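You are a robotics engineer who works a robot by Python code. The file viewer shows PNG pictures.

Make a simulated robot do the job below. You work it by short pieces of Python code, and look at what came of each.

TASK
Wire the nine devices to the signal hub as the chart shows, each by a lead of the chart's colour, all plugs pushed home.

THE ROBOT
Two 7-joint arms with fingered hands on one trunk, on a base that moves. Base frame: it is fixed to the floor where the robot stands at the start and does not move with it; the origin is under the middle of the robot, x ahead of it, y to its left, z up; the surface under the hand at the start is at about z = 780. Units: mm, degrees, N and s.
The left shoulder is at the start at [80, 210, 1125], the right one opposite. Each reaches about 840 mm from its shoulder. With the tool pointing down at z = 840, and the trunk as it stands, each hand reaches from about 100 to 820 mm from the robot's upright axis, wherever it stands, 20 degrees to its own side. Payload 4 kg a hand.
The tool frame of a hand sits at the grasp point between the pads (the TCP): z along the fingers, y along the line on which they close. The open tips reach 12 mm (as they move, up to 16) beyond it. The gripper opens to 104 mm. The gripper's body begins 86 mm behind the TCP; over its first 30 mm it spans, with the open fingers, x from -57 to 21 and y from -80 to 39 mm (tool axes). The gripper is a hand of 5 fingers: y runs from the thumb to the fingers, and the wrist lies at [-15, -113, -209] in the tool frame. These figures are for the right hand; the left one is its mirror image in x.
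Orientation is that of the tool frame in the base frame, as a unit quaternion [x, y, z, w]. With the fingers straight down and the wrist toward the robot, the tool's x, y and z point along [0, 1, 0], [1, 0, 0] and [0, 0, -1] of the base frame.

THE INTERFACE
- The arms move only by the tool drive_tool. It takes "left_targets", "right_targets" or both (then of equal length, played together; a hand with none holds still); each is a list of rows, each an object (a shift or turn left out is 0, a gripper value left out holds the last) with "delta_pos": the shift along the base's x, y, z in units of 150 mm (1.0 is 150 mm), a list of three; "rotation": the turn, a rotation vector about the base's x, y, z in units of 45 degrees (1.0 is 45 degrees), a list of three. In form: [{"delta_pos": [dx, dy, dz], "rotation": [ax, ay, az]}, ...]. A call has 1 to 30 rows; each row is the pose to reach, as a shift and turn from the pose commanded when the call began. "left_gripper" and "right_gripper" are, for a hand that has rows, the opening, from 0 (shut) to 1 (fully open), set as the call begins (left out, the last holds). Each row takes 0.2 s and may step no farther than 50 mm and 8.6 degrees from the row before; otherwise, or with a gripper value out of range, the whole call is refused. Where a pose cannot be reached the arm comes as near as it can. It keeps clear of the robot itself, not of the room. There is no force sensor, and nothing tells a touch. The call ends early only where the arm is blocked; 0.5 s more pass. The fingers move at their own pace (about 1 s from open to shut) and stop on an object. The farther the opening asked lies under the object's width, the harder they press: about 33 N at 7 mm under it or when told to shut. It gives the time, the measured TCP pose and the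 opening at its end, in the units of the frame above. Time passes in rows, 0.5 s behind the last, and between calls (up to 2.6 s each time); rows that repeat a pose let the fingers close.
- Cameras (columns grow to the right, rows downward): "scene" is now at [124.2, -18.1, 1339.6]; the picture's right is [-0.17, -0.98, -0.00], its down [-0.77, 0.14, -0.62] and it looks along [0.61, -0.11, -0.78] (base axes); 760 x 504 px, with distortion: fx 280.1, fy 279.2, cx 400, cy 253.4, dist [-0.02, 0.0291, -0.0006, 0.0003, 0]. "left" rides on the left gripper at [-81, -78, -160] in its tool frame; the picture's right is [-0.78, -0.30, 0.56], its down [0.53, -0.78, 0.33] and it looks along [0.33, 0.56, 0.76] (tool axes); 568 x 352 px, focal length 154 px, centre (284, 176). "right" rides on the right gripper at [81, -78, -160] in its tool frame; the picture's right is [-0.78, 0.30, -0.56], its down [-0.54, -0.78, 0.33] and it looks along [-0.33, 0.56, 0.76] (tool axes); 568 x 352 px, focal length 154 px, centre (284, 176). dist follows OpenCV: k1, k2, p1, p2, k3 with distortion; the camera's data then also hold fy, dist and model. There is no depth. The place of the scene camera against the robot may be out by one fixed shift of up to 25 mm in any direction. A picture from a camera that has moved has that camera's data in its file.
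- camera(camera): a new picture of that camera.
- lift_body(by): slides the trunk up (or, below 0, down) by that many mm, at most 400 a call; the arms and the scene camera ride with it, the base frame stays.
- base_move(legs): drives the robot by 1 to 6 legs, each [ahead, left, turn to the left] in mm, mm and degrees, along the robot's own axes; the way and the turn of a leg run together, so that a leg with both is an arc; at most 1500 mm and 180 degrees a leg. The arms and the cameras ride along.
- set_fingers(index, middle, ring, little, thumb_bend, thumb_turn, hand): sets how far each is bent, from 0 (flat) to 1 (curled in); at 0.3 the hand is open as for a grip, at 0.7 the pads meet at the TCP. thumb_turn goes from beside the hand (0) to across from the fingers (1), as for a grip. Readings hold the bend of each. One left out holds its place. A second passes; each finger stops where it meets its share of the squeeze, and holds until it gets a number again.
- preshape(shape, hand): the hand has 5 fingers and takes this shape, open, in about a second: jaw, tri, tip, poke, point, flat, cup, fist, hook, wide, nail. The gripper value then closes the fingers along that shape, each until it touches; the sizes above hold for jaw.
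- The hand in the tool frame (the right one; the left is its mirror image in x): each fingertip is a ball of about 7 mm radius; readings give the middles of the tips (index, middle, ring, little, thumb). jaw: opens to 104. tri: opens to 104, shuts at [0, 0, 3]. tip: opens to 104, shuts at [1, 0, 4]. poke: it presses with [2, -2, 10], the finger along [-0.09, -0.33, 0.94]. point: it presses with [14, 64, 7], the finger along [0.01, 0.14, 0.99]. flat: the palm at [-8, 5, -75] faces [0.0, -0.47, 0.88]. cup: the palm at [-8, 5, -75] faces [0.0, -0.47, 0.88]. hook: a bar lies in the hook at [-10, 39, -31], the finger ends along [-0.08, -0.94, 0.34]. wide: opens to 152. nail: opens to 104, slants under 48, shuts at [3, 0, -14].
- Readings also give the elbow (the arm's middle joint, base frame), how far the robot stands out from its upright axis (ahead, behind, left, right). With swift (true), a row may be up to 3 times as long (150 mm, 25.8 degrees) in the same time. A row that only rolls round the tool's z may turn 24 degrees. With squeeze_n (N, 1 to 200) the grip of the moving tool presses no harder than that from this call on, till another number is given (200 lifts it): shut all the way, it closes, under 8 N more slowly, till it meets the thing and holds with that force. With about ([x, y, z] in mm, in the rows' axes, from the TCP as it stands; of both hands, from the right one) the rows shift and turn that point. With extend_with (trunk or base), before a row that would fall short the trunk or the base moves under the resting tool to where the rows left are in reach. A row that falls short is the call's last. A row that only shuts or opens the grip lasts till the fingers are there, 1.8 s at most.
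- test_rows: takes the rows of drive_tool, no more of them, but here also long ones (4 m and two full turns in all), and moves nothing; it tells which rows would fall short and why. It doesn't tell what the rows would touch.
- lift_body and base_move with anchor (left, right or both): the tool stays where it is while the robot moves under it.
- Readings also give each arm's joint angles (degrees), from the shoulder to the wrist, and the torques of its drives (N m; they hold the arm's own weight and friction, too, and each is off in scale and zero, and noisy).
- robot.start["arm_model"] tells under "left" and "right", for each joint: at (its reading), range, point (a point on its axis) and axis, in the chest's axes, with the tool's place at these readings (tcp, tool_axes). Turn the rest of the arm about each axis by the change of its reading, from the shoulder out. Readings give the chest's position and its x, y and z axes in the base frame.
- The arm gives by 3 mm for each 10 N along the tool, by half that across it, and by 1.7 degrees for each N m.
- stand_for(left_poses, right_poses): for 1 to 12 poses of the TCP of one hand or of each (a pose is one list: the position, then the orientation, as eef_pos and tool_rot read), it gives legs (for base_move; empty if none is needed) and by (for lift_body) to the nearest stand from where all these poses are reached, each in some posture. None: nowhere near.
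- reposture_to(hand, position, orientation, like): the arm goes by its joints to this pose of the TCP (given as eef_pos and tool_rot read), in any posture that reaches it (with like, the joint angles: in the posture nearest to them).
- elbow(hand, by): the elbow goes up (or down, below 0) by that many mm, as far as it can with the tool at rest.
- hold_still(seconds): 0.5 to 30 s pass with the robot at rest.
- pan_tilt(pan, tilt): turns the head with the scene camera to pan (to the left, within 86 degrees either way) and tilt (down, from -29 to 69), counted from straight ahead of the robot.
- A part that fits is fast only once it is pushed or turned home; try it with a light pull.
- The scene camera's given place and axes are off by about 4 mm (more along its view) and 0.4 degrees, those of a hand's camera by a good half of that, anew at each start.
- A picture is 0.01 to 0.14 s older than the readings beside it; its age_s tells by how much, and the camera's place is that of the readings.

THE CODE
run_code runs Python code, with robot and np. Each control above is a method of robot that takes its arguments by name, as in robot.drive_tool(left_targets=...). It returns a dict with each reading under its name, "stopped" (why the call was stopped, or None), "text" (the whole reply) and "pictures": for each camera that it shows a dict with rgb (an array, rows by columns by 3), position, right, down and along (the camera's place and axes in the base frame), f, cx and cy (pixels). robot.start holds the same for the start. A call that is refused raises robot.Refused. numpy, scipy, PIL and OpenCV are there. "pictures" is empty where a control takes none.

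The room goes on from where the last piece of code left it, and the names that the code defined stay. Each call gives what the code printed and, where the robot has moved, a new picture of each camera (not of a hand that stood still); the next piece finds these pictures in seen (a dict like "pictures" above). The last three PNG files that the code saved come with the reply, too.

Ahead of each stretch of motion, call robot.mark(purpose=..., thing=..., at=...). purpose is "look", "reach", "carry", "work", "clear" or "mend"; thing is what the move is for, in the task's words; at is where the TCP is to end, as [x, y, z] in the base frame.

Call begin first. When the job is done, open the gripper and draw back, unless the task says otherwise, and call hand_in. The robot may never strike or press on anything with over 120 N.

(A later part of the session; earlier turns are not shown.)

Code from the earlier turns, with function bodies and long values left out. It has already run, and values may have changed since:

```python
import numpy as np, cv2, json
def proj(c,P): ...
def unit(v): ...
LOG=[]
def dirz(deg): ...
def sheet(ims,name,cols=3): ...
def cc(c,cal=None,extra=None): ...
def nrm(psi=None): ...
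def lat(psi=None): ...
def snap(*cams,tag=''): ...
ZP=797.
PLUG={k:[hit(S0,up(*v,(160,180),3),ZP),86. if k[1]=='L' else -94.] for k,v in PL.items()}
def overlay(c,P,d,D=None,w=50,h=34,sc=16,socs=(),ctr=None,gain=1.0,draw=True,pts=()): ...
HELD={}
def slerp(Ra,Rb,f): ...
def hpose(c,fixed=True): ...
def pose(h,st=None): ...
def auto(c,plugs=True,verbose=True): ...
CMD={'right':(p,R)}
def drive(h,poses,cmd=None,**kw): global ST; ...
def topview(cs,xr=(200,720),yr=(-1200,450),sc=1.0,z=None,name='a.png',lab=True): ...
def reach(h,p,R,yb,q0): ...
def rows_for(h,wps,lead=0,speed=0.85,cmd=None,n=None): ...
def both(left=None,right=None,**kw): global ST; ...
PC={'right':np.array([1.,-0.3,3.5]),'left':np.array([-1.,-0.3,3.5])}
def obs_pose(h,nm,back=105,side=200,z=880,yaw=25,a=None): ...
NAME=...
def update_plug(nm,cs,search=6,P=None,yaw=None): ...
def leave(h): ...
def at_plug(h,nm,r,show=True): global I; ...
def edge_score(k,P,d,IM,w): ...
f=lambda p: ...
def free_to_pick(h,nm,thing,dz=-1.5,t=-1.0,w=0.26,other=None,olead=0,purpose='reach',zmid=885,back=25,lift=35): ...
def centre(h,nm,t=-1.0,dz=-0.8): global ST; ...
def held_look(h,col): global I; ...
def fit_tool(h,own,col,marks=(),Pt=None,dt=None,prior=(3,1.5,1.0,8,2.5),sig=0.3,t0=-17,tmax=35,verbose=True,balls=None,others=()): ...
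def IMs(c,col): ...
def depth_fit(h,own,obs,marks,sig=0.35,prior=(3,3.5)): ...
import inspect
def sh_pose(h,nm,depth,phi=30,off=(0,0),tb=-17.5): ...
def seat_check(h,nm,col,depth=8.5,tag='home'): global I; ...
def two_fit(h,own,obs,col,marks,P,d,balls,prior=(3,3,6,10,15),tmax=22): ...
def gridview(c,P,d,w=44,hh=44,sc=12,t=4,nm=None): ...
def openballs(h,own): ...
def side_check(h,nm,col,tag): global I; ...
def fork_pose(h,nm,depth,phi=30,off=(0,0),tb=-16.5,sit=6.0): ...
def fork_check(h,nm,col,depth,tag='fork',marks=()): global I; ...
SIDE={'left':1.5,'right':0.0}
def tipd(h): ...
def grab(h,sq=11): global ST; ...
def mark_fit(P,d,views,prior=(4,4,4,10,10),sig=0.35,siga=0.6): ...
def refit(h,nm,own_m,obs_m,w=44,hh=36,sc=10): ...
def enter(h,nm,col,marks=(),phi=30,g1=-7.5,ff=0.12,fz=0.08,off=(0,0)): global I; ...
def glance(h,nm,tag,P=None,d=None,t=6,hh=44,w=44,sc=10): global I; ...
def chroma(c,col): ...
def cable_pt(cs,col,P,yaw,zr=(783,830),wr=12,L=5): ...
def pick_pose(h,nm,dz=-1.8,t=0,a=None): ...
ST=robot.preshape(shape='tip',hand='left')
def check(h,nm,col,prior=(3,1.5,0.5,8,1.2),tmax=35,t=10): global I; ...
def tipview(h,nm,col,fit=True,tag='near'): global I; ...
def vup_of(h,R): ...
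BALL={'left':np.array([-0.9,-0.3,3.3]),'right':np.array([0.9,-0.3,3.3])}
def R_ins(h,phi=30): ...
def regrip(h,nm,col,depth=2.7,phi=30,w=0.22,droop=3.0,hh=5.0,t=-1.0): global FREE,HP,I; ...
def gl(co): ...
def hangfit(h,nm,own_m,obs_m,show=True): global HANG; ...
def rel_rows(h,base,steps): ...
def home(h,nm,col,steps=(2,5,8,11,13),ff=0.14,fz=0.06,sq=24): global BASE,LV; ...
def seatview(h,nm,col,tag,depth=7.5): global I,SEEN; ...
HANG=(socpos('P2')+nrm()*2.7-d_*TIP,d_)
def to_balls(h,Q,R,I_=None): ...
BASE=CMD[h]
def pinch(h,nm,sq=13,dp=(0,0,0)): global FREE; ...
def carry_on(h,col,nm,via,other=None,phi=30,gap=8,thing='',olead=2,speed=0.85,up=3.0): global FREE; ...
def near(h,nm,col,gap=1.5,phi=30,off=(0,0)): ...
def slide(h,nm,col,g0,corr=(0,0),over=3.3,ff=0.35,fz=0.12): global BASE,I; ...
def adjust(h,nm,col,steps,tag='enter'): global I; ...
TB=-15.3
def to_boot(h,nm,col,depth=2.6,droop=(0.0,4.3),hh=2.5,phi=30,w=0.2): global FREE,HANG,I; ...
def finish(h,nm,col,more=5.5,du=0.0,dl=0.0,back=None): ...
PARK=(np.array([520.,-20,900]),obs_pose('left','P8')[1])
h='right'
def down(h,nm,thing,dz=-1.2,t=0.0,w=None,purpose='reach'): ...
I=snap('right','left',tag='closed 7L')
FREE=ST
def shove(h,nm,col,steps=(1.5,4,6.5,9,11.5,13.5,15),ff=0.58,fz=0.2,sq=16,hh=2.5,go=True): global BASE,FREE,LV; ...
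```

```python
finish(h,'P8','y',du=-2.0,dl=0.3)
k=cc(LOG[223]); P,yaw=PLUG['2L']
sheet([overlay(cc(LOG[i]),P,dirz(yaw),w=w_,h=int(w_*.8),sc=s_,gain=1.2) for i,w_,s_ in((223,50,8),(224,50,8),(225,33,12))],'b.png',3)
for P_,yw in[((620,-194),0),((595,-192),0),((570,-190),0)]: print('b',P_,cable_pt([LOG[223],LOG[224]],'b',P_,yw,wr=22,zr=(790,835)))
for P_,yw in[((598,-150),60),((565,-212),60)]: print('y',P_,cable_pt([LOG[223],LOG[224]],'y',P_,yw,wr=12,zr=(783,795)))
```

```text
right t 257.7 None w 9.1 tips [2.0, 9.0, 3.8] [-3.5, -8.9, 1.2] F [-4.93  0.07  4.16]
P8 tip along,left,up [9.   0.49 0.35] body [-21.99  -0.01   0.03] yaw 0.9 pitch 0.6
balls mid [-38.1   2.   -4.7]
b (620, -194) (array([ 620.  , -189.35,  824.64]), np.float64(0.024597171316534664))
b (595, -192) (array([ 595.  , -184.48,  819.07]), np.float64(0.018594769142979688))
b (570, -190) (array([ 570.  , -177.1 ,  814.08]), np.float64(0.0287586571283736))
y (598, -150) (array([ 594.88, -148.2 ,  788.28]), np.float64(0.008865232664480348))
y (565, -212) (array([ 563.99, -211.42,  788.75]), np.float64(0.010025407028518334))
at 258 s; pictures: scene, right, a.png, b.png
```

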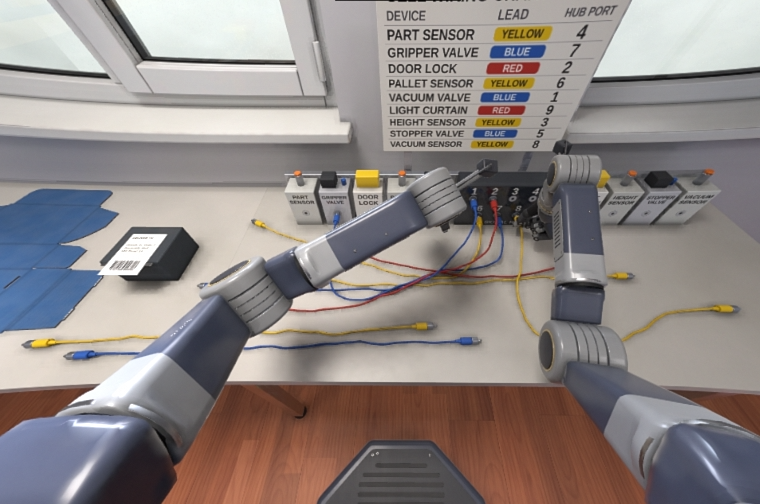

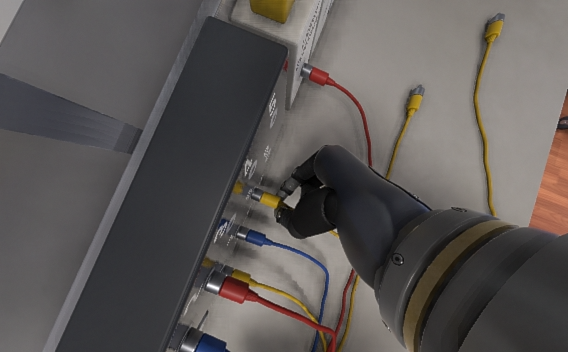

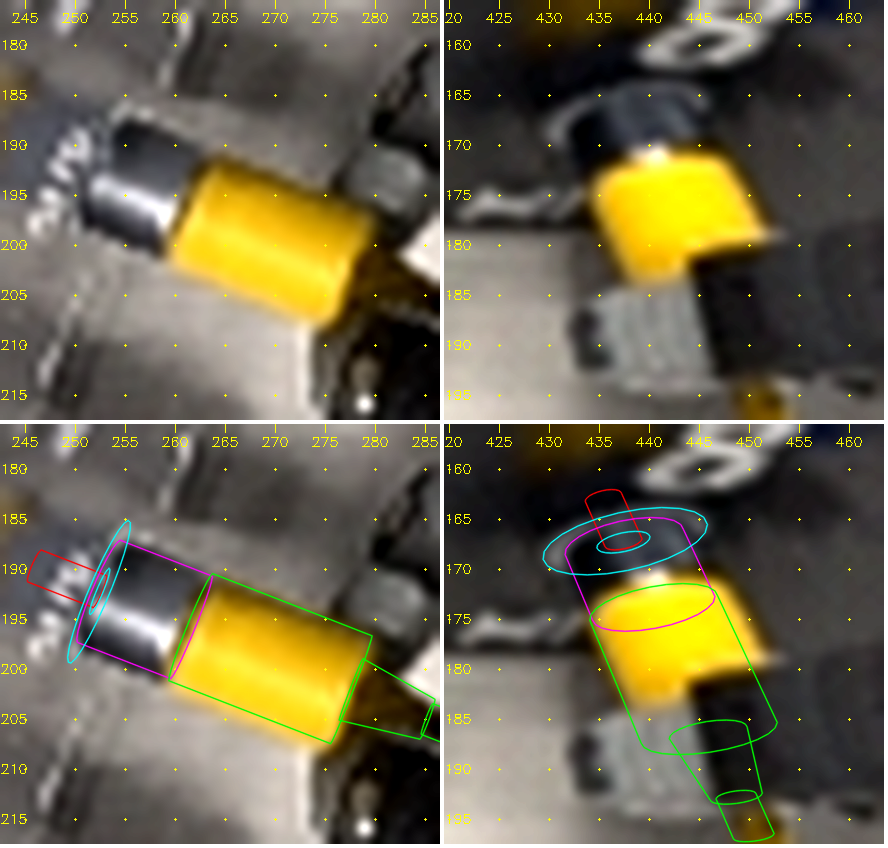

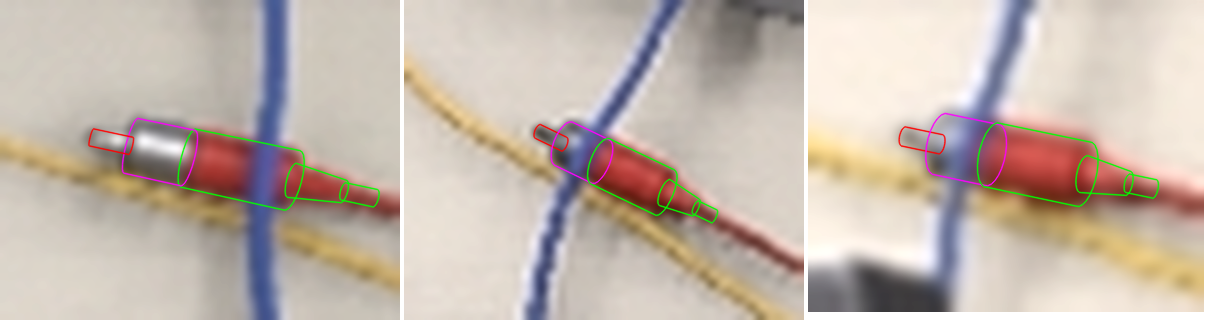

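```python
P,yaw=PLUG['2L']; d=dirz(yaw); pgF,Rg=pick_pose(h,'2L',-0.3,0); yT=Rg[:,1]; print(yT)
pg=pgF-d*19+yT*3.5
pc,Rc,upv=leave(h); p2=pc+upv*48-nrm()*25; p3=pg+[0,0,62]-d*6
rr=rows_for(h,[(pc+upv*25-nrm()*5,Rc),(p2,slerp(Rc,Rg,.05)),(np.array([545,-560,915.]),slerp(Rc,Rg,.3)),(np.array([560,-330,905.]),slerp(Rc,Rg,.85)),(p3,slerp(Rc,Rg,.99)),(pg+[0,0,24],Rg)],lead=1,cmd=CMD[h],speed=0.95)
rl=rows_for('left',[PARK],n=len(rr)-5)
print(robot.test_rows(left_targets=rl+[rl[-1]]*5,right_targets=rr)['text'][:30])
robot.mark(purpose='reach',thing='red plug for hub port 9',at=pgF.round(1).tolist())
both(left=rl,right=rr,right_gripper=0.13); CMD[h]=(pg+[0,0,24],Rg)
I=snap('right','left','scene',tag='over 2L')
for c in I.values(): auto(c,verbose=False)
p,R=pose(h); ft=[p+R@np.array(ST[h+'_fingertips'][i]) for i in(0,4)]; print([np.round([(f-P)@d,(f-P)@yT,f[2]-ZP],1) for f in ft])
sheet([overlay(cc(I[c]),P,d,w=70,h=56,sc=7,pts=[np.array([f[0],f[1],786]) for f in ft],gain=1.2,ctr=proj(cc(I[c]),P-d*8)[0]) for c in('right','left')],'a.png',2)
```

```text
[ 0.95 -0.32 -0.02]
every row is in reach
left fin
rows 21 t 263.0 None left [518.6, -18.0, 897.3] w 25.3 q [ 73.  50. -61. 104.  47. -78.  40.] el [132.  95. 923.] right [593.0, -209.7, 819.5] w 13.9 q [-20.  52. -34.  58.   2. -69.  74.] el [ 265. -478.  924.]
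[array([-20.5,  22.3,  26.4]), array([-19.9,  -7.1,  27.7])]
at 263 s; pictures: scene, right, left, a.png
```

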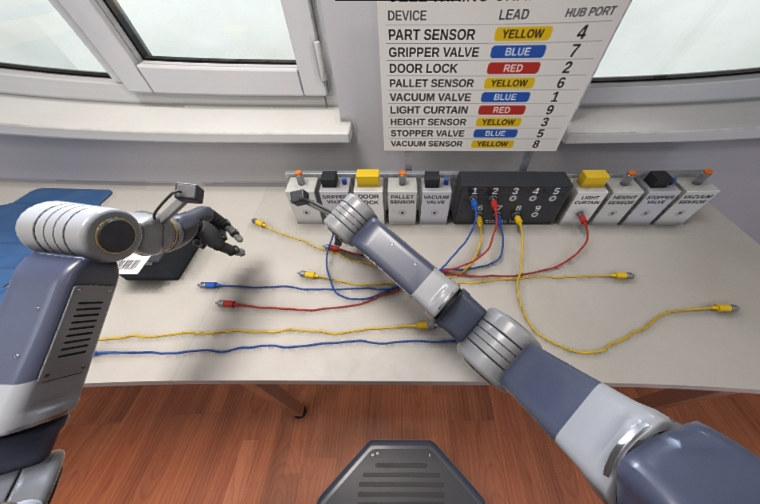

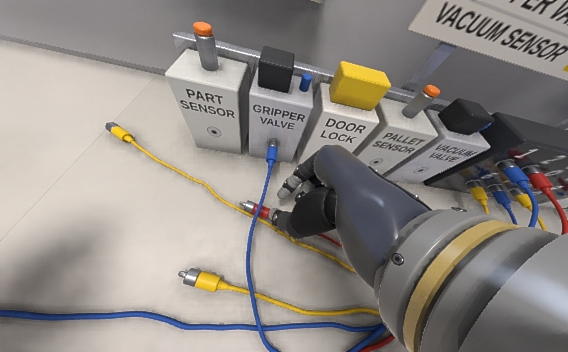

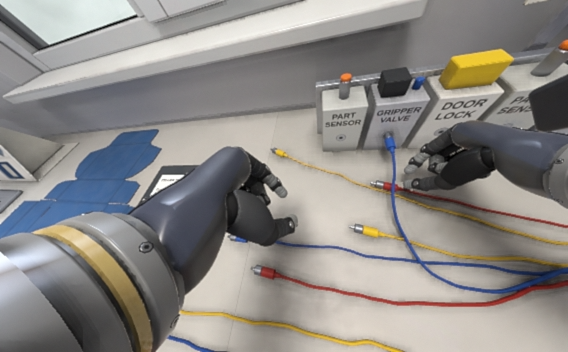

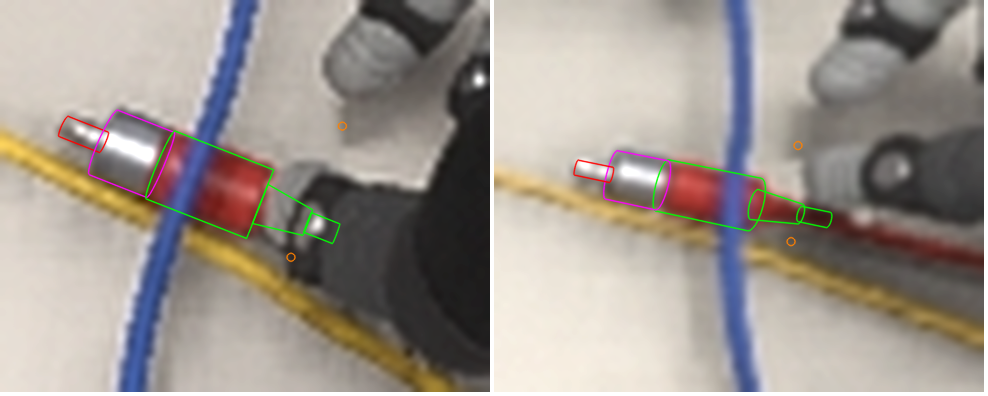

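```python
p,R=pose(h); mid=(ft[0]+ft[1])/2; cur=np.array([(mid-P)@d,(mid-P)@yT,mid[2]-ZP]); pc,Rc=CMD[h]
at=lambda t_,y_,z_:(pc+d*(t_-cur[0])+np.r_[yT[:2],0]*(y_-cur[1])+[0,0,z_-cur[2]],Rc)
FREE=ST
drive(h,[at(-19.5,6.2,16),at(-19.5,6.2,6),at(-19.5,6.2,0.5)],cmd=CMD[h])
drive(h,[at(-19,2,0.3),at(-15,-4,0.3),at(-6,-5,0.3),at(1,-4,0.3),at(-0.5,-1,0.0)],cmd=CMD[h],right_gripper=0.24)
at_plug(h,'2L',ST)
```

```text
right t 264.0 None w 14.0 tips [0.1, 14.4, 3.3] [0.1, -14.1, 2.5] F [ 1.    1.6  -4.68]
right t 265.4 None w 27.3 tips [-0.5, 19.0, 3.8] [-1.2, -25.3, 3.2] F [ 1.89  1.98 -4.05]
pinch-plug along,side,up [-0.82  2.43  1.5 ] tips [-0.5, 19.0, 3.8] [-1.2, -25.3, 3.2] tq [-1.48, 12.98, 1.71, 3.55, -0.38, 0.71, 0.03]
at 266 s; pictures: scene, right, a.png
```

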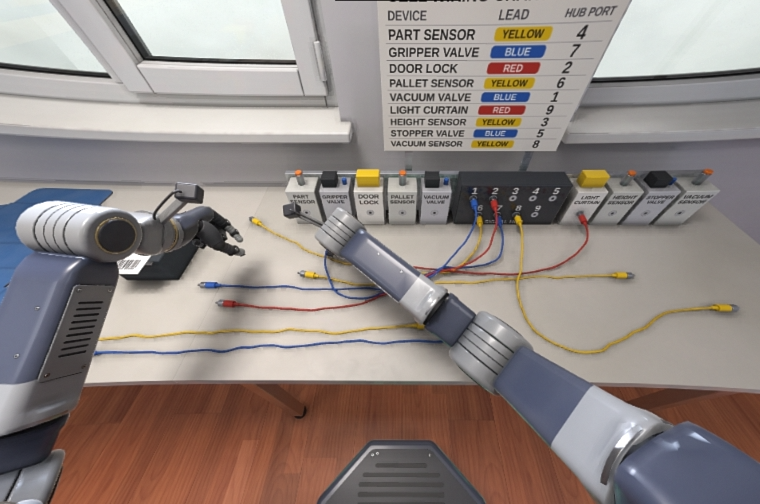

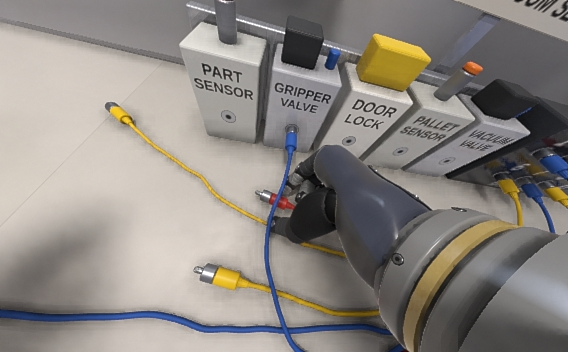

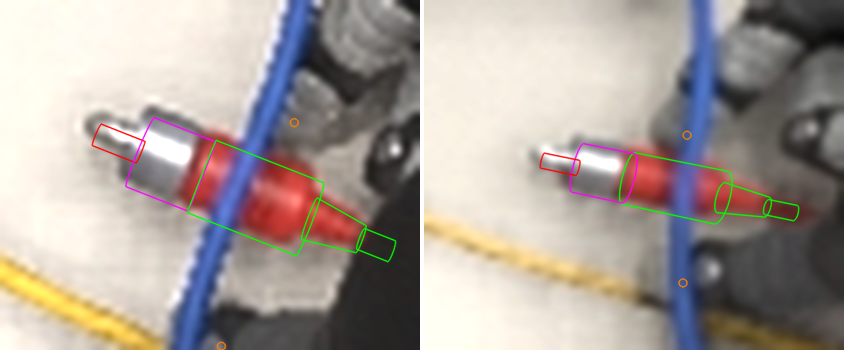

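```python
P=P+d*1.5+np.r_[yT[:2],0]*1.0; PLUG['2L'][0]=P
p,R=pose(h); m_=p+R@PC[h]; cur=np.array([(m_-P)@d,(m_-P)@yT,m_[2]-ZP-1.3]); pc,Rc=CMD[h]; print(cur)
drive(h,[at(-1.5,-2.5,5.5)],cmd=CMD[h])
drive(h,[at(-1,0,5.5),at(-0.7,0.8,3),at(-0.7,0.8,0.0)],cmd=CMD[h],right_gripper=0.17)
at_plug(h,'2L',ST)
```

```text
[-2.32 -3.46  0.2 ]
right t 266.4 None w 21.8 tips [0.1, 19.9, 4.0] [-0.3, -20.2, 3.1] F [-0.95 -0.8   1.09]
right t 267.5 None w 16.6 tips [0.9, 10.4, 3.4] [1.3, -12.2, 2.1] F [-1.15 -1.74 -3.55]
pinch-plug along,side,up [-1.2  -2.11  1.89] tips [0.9, 10.4, 3.4] [1.3, -12.2, 2.1] tq [0.05, 12.02, 1.73, 3.09, -0.26, -0.12, -0.16]
at 267 s; pictures: scene, right, a.png
```

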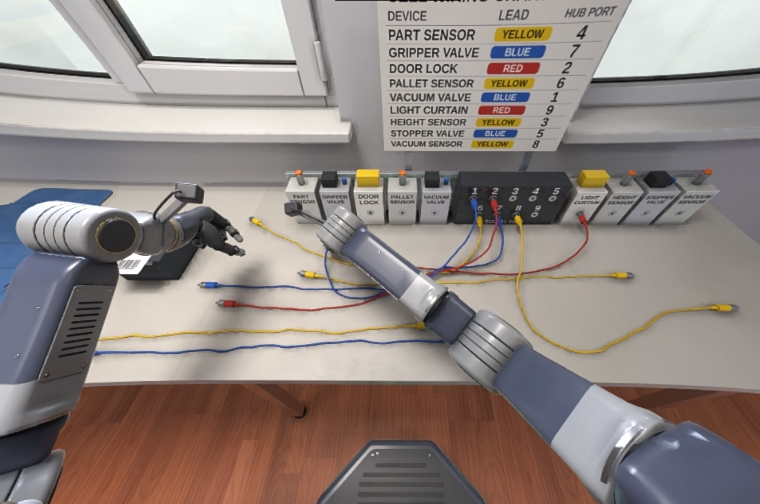

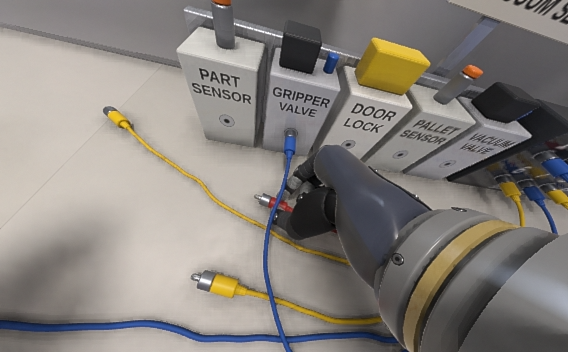

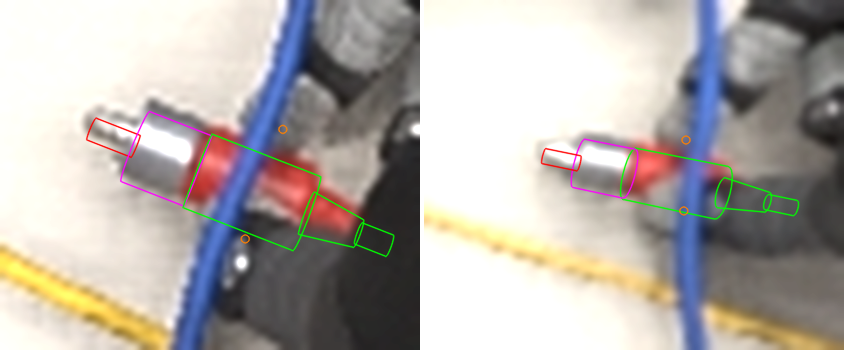

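```python
pc,Rc=CMD[h]
drive(h,[(pc+[0,0,-0.6],Rc),(pc+[0,0,-1.2],Rc)],cmd=CMD[h]); at_plug(h,'2L',ST)
```

```text
right t 268.4 None w 13.9 tips [1.1, 12.6, 4.1] [0.3, -15.3, 3.4] F [ 0.42 -0.22 -3.24]
pinch-plug along,side,up [-1.36 -2.27  0.14] tips [1.1, 12.6, 4.1] [0.3, -15.3, 3.4] tq [-0.34, 12.93, 1.9, 3.42, -0.32, 0.25, 0.03]
at 268 s; pictures: scene, a.png
```

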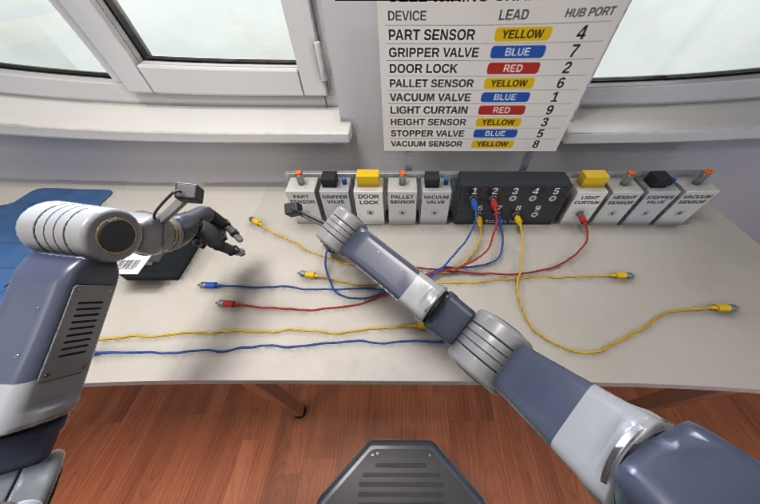

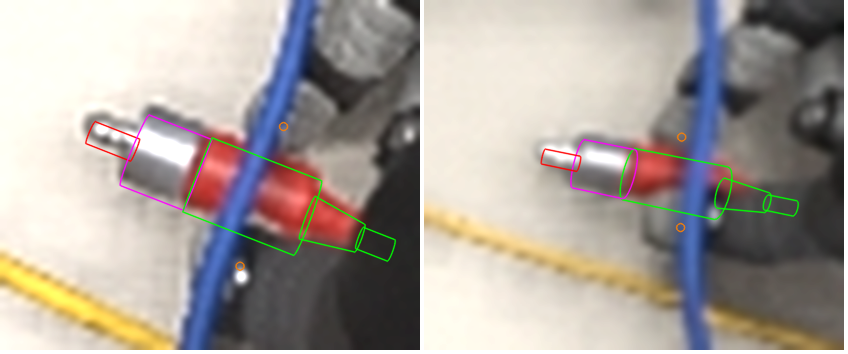

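```python
pinch(h,'2L')
if tipd(h)>25.5: pinch(h,'2L',dp=(0,0,0.4))
```

```text
right t 269.3 None w 12.3 tips [1.6, 11.4, 3.1] [0.3, -12.7, 2.8] F [-0.57 -0.22  1.03]
tip distance 24.1 ball heights [-0.5, -0.3]
HELD [ 2.46 -0.65  3.17]
at 269 s; pictures: scene
```

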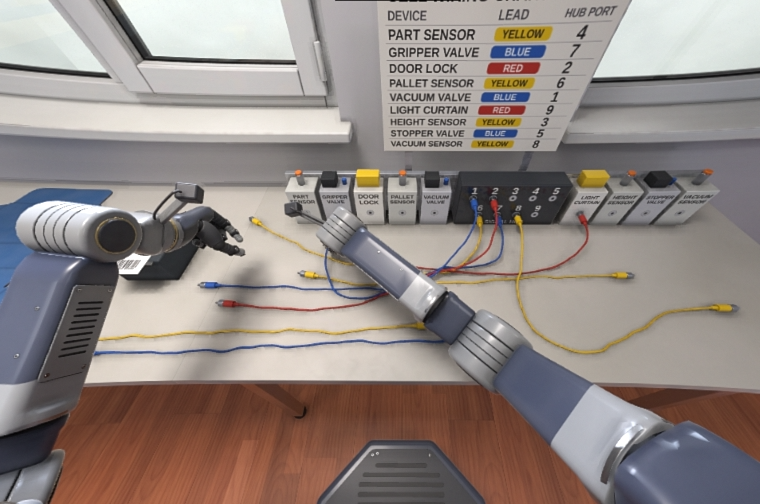

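```python
p0,Ra=CMD[h]
carry_on(h,'r','P9',[(p0-d*12+[0,0,7],0),(p0-d*38+[0,0,16],0.02),((560,-275,870),0.15),((522,-430,905),0.5),((528,-620,900),0.9),((560,-706,868),0.99)],other=[obs_pose('left','P9',100,230,890,25)],thing='red plug to hub port 9',speed=0.8,up=1.5,gap=9,olead=6)
```

```text
rows 24 t 275.3 None left [566.0, -483.4, 894.0] w 25.3 q [ -9.  67. -62.  68.  19. -84.  96.] el [ 340. -156. 1000.] right [610.5, -716.7, 827.5] w 12.2 q [ 18.  52.  -3.  59.  -2. -90.  87.] el [ 252. -620.  922.]
fix [-0.22  0.95  0.58] [-0.09  0.31 -0.01] tips [2.4, 11.5, 3.2] [0.0, -12.2, 2.4] w 12.2
dx [ 1.85 -0.51 -0.1  -0.46 -0.75] P [ 4.2  -1.16  3.82] d [92.32 -0.8  38.43] tip [32.82 -1.41 15.73] score 18.6
P9 tip along,left,up [-5.04 -0.12  3.52] yaw 0.1 pitch 1.0
at 275 s; pictures: scene, right, left, a.png
```

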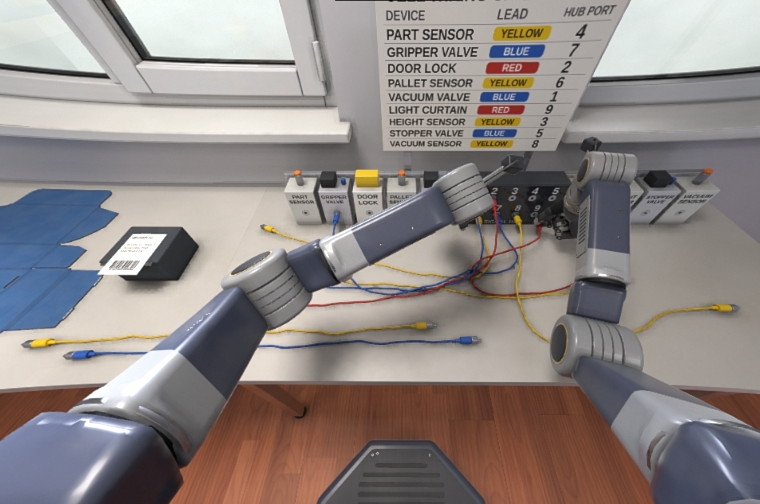

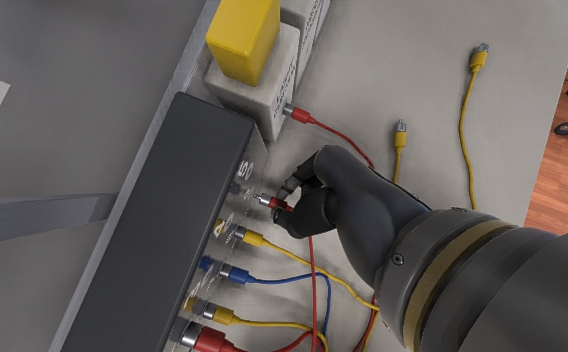

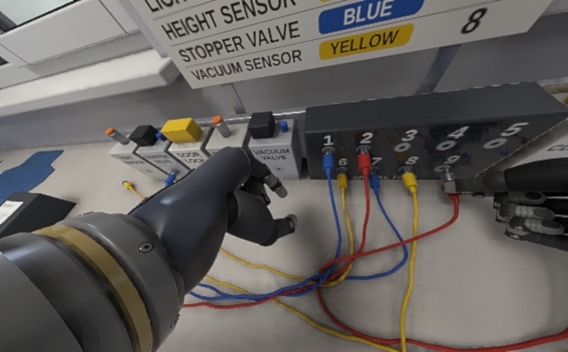

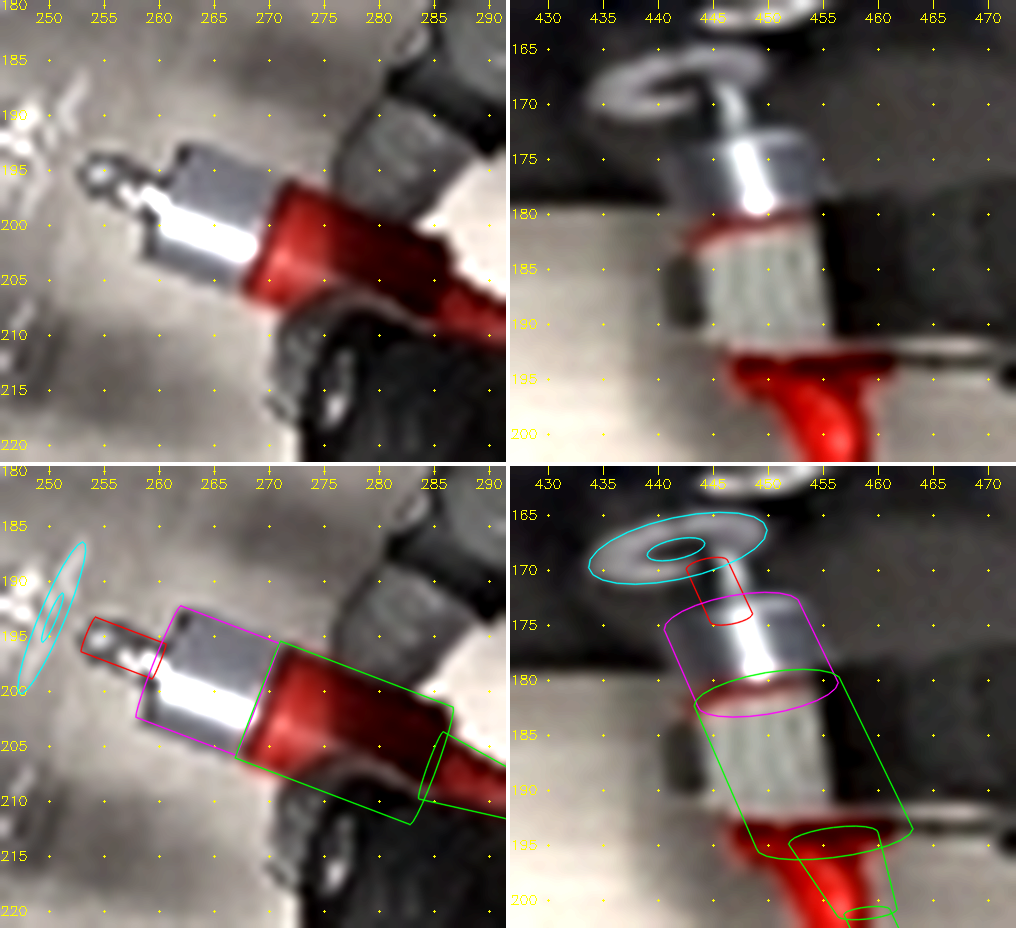

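```python
depth_fit(h,I[h],I['left'],[(29,(445.4,170.2)),(17,(448.3,176.8)),(-9,(453.9,193.5))],prior=(3,5))
near(h,'P9','r',gap=1.8,off=(0.3,0.3))
```

```text
depth [ 1.19 -4.77] res [-0.16  0.3  -0.16] P [ 3.74 -0.7   4.81] d [94.91 -4.01 31.24]
P9 tip along,left,up [-5.23 -0.3   4.9 ] yaw -0.5 pitch 5.7
right t 276.4 None w 12.2 tips [2.4, 11.5, 3.2] [0.0, -12.2, 2.4] F [-0.69 -0.38  1.16]
hand: P9 tip along,left,up [-3.93  1.22  0.45] yaw -0.2 pitch -0.1
dx [ 0.15 -0.28 -0.01  0.3  -0.08] P [ 3.87 -0.99  4.84] d [94.97 -3.48 31.11] tip [33.31 -2.07 14.48] score 20.1
plug: P9 tip along,left,up [-3.79  1.29  0.56] yaw -0.5 pitch -0.2
at 276 s; pictures: scene, right, a.png
```

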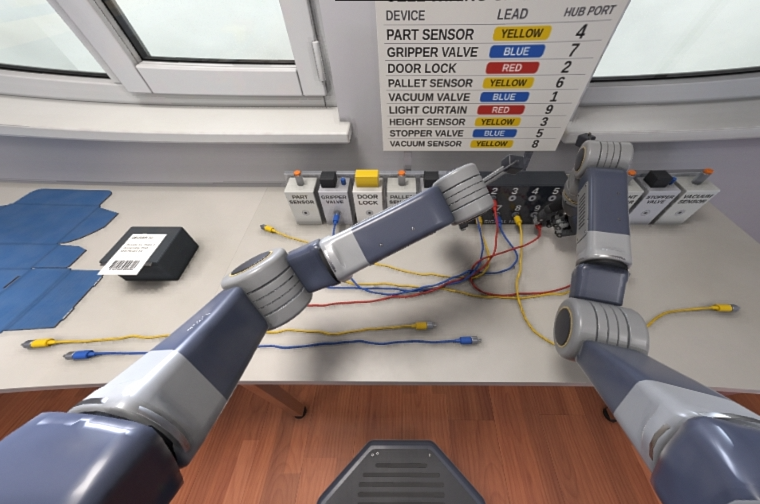

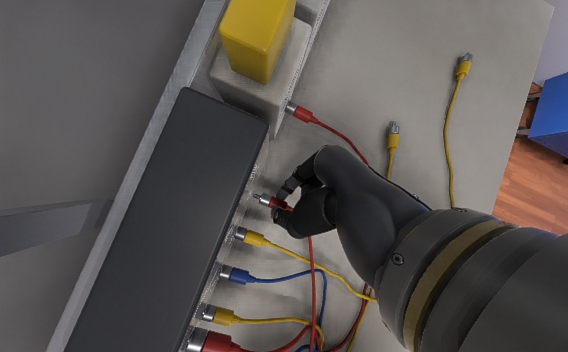

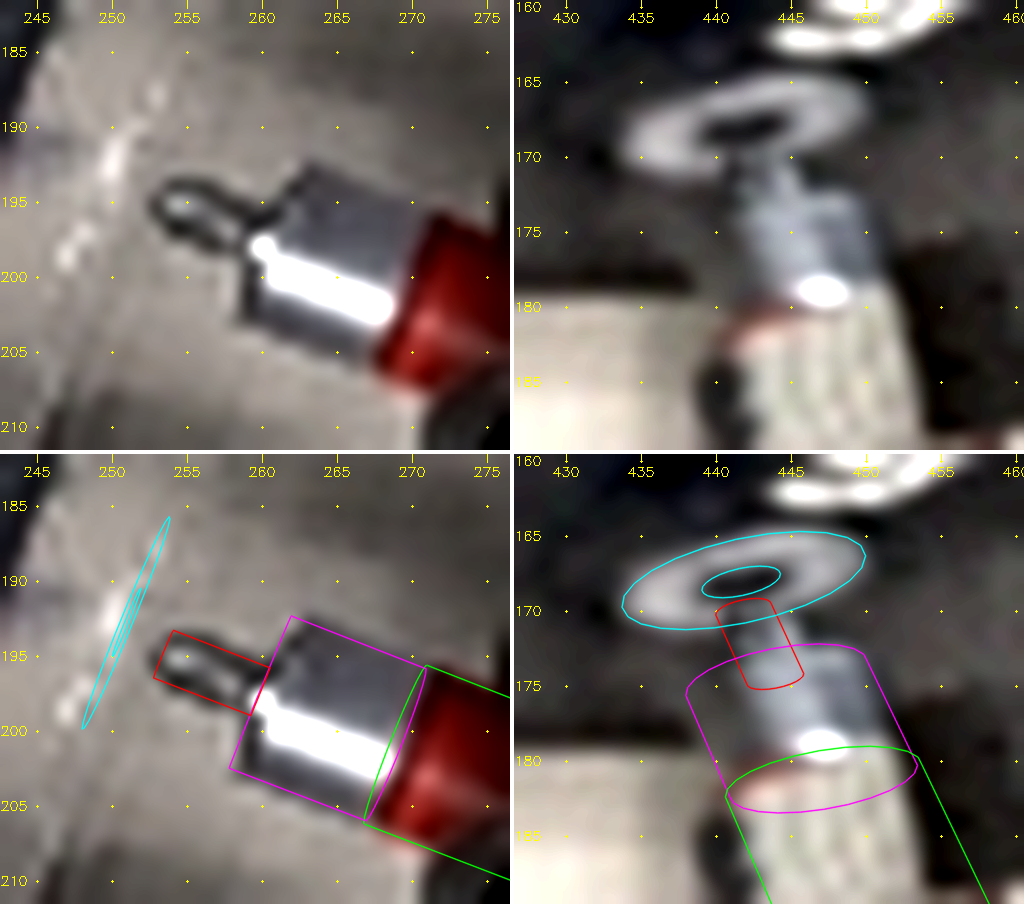

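```python
drive(h,rel_rows(h,CMD[h],[(2.2,-0.9,-0.4)]),cmd=CMD[h]); tipview(h,'P9','r')
```

```text
right t 277.0 None w 11.4 tips [2.0, 4.0, 0.5] [0.3, -5.0, -0.1] F [-1.46  0.17  1.55]
hand: P9 tip along,left,up [-0.16  0.44  0.83] yaw -0.5 pitch -0.1
dx [-1.19 -0.53  0.03  1.23 -0.01] P [ 2.72 -1.48  4.49] d [95.03 -1.33 31.1 ] tip [32.18 -1.89 14.13] score 0.3
plug: P9 tip along,left,up [-1.36  0.34  0.75] yaw -1.5 pitch -0.7
at 277 s; pictures: scene, right, a.png
```

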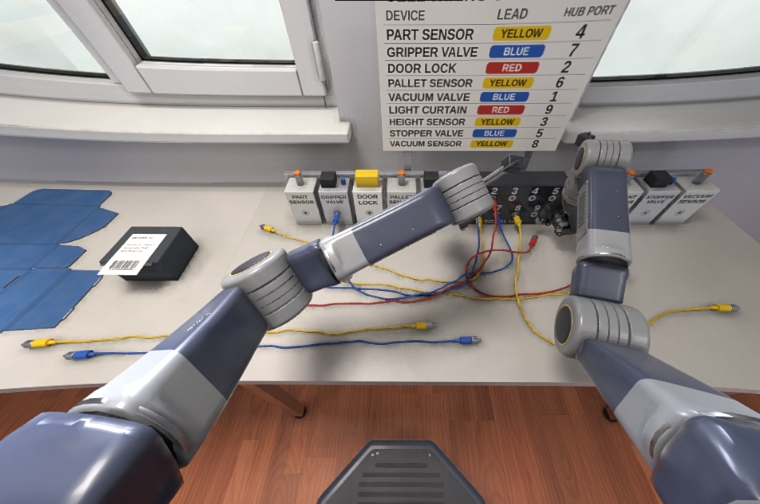

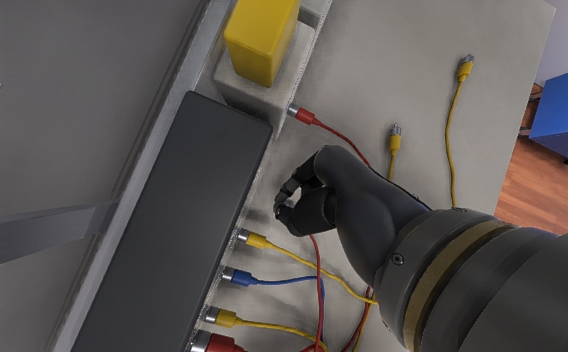

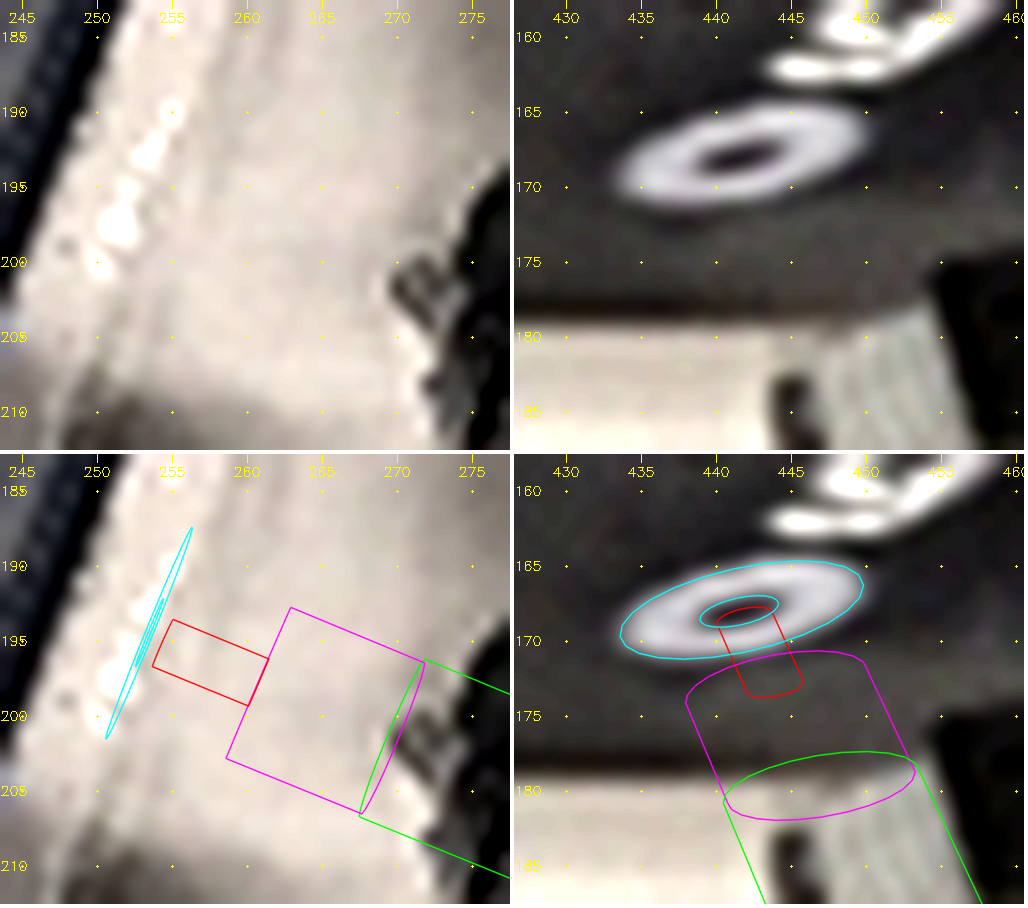

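```python
S=snap('scene')['scene']; auto(S,verbose=False)
topview([S,I['left']],(380,680),(-900,-380),1.8,name='a.png',z=ZP)
```

```text
at 277 s; pictures: a.png
```

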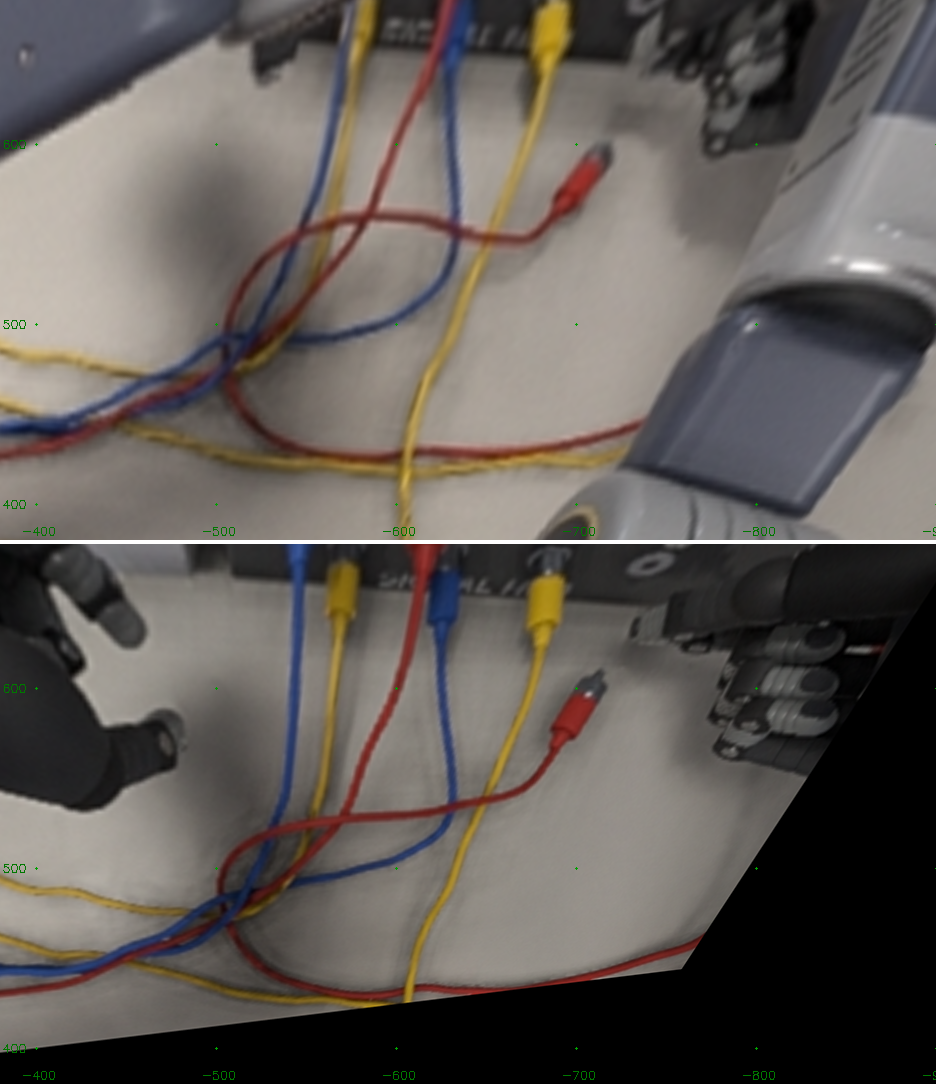

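```python
I=snap('left','right','scene',tag='2L fell')
for c in I.values(): auto(c,verbose=False)
update_plug('2L',[I['left'],I['scene']],8,P=(578,-700),yaw=-33)
P,yaw=PLUG['2L']; d=dirz(yaw)
sheet([overlay(cc(I[c]),P,d,w=w_,h=int(w_*.9),sc=s_,gain=1.2) for c,w_,s_ in(('left',60,7),('scene',35,12))],'a.png',2)
pg,Rg=pick_pose('right','2L'); print(reach('right',pg,Rg,-320,np.array(ST['right_joint angles'])),robot.start['arm_model']['right']['range'])
print('yellow',[cable_pt([I['left'],I['scene']],'y',P_,yw,wr=20)[0] for P_,yw in[((600,-665),-15),((570,-655),-20)]])
```

```text
2L [ 575.37 -699.98  789.29] -37.5 q 0.086 moved [ -17.96 -514.54]
(array([   4.6 ,   52.81,  -16.34,   44.07,  -28.7 , -102.56,  131.4 ]), np.float64(0.0003415020246567714), array([ 268.71, -572.59,  929.56])) [[-107.0, 107.0], [-66.0, 124.0], [-147.0, 147.0], [2.0, 147.0], [-164.0, 164.0], [-115.0, 115.0], [-172.0, 172.0]]
yellow [array([ 602.09, -657.21,  827.71]), array([ 569.73, -655.73,  807.26])]
at 277 s; pictures: a.png
```

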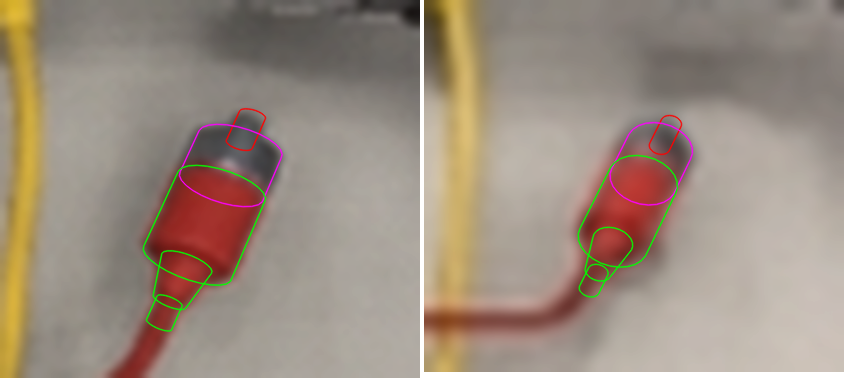

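```python
SIDE['right']=0.0
free_to_pick('right','2L','red plug for hub port 9',dz=-0.6,t=0,w=0.2,other=[obs_pose('left','P9',105,345,893,25)],purpose='mend',zmid=845,back=22,lift=12)
```

```text
rows 12 t 280.8 None left [567.6, -365.1, 891.9] w 25.3 q [ 13.  60. -65.  87.  20. -86.  89.] el [320. -57. 965.] right [575.6, -701.5, 791.7] w 23.0 q [   5.   53.  -16.   45.  -29. -103.  130.] el [ 269. -575.  926.]
pinch-plug along,side,up [ 0.87 -0.69 -0.32] tips [-0.4, 18.1, 3.1] [-0.6, -18.4, 3.2] tq [0.28, 13.24, 1.25, 4.3, -0.65, -0.07, -0.06]
at 281 s; pictures: scene, right, left, a.png
```

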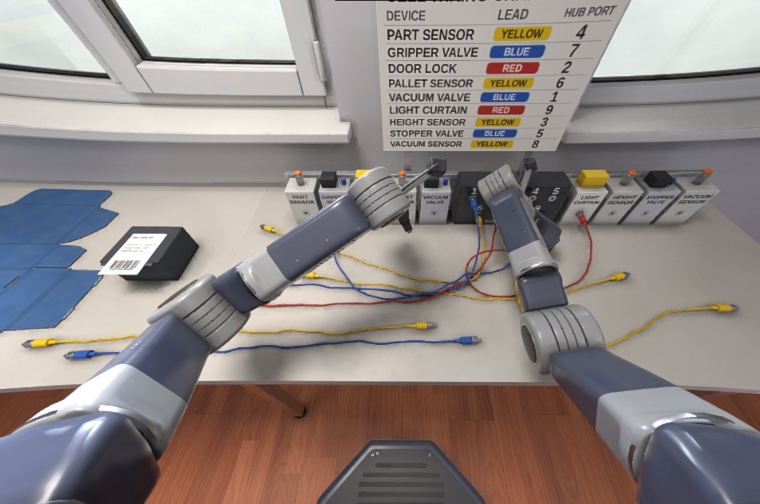

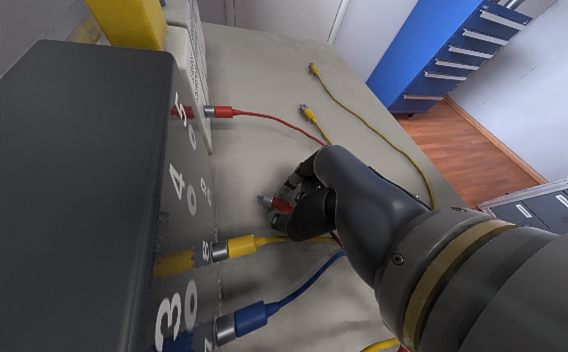

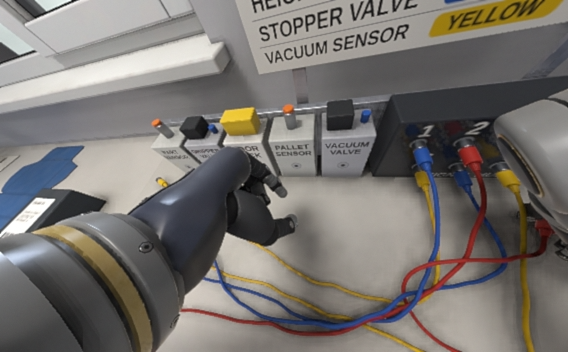

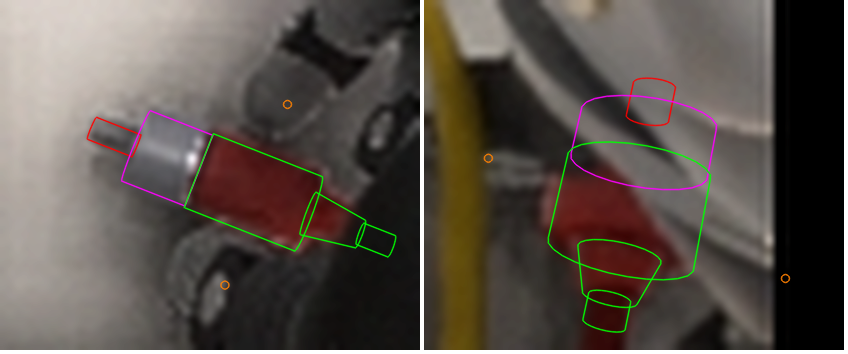

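```python
pinch(h,'2L',sq=10.5)
if tipd(h)>25.5: pinch(h,'2L',sq=10.5,dp=(0,0,0.5))
```

```text
right t 281.9 None w 12.9 tips [0.5, 11.6, 3.8] [-0.6, -13.1, 2.3] F [-0.57  0.74  0.6 ]
tip distance 24.7 ball heights [-1.5, -0.2]
HELD [-2.03 -0.75  1.33]
at 282 s; pictures: scene, right
```

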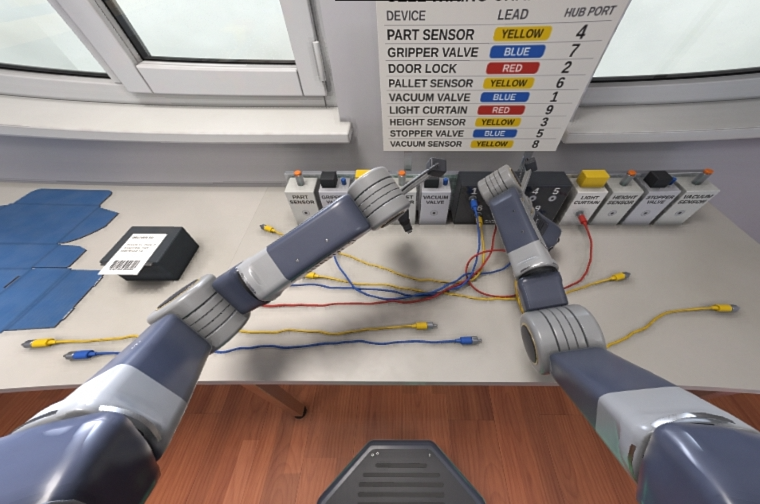

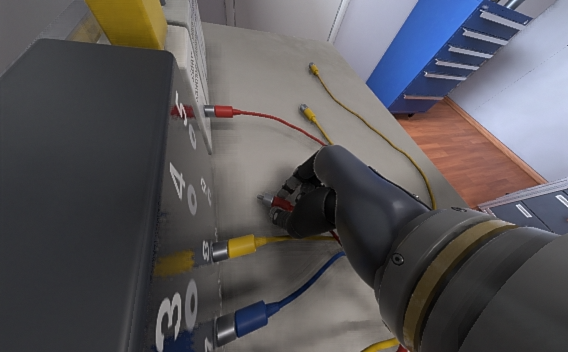

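```python
HELD[h]=(np.array([0.3,-0.8,3.3]),unit([0.935,-0.01,0.355]))
p0,Ra=CMD[h]
carry_on(h,'r','P9',[(p0+[2,-6,12],0.02),((590,-752,816),0.4),((588,-745,826),0.8)],other=[obs_pose('left','P9',100,230,890,25)],thing='red plug to hub port 9',speed=0.6,up=0.5,gap=7,olead=4)
```

```text
rows 16 t 286.1 None left [565.3, -475.5, 891.4] w 25.3 q [ -8.  66. -62.  69.  18. -84.  96.] el [ 341. -148.  994.] right [611.1, -716.4, 823.9] w 12.0 q [ 18.  54.  -4.  56.  -1. -91.  87.] el [ 256. -619.  932.]
fix [-0.02  0.87  0.72] [-0.28 -0.85  0.04] tips [0.5, 11.6, 3.8] [1.1, -12.6, 3.0] w 12.0
dx [ 0.98  0.63 -0.15  5.48 -0.86] P [ 1.27 -0.18  3.51] d [93.66  8.56 33.97] tip [30.31  2.47 14.04] score 17.7
P9 tip along,left,up [-7.26 -3.41 -2.13] yaw -5.2 pitch -2.0
at 286 s; pictures: scene, right, left, a.png
```

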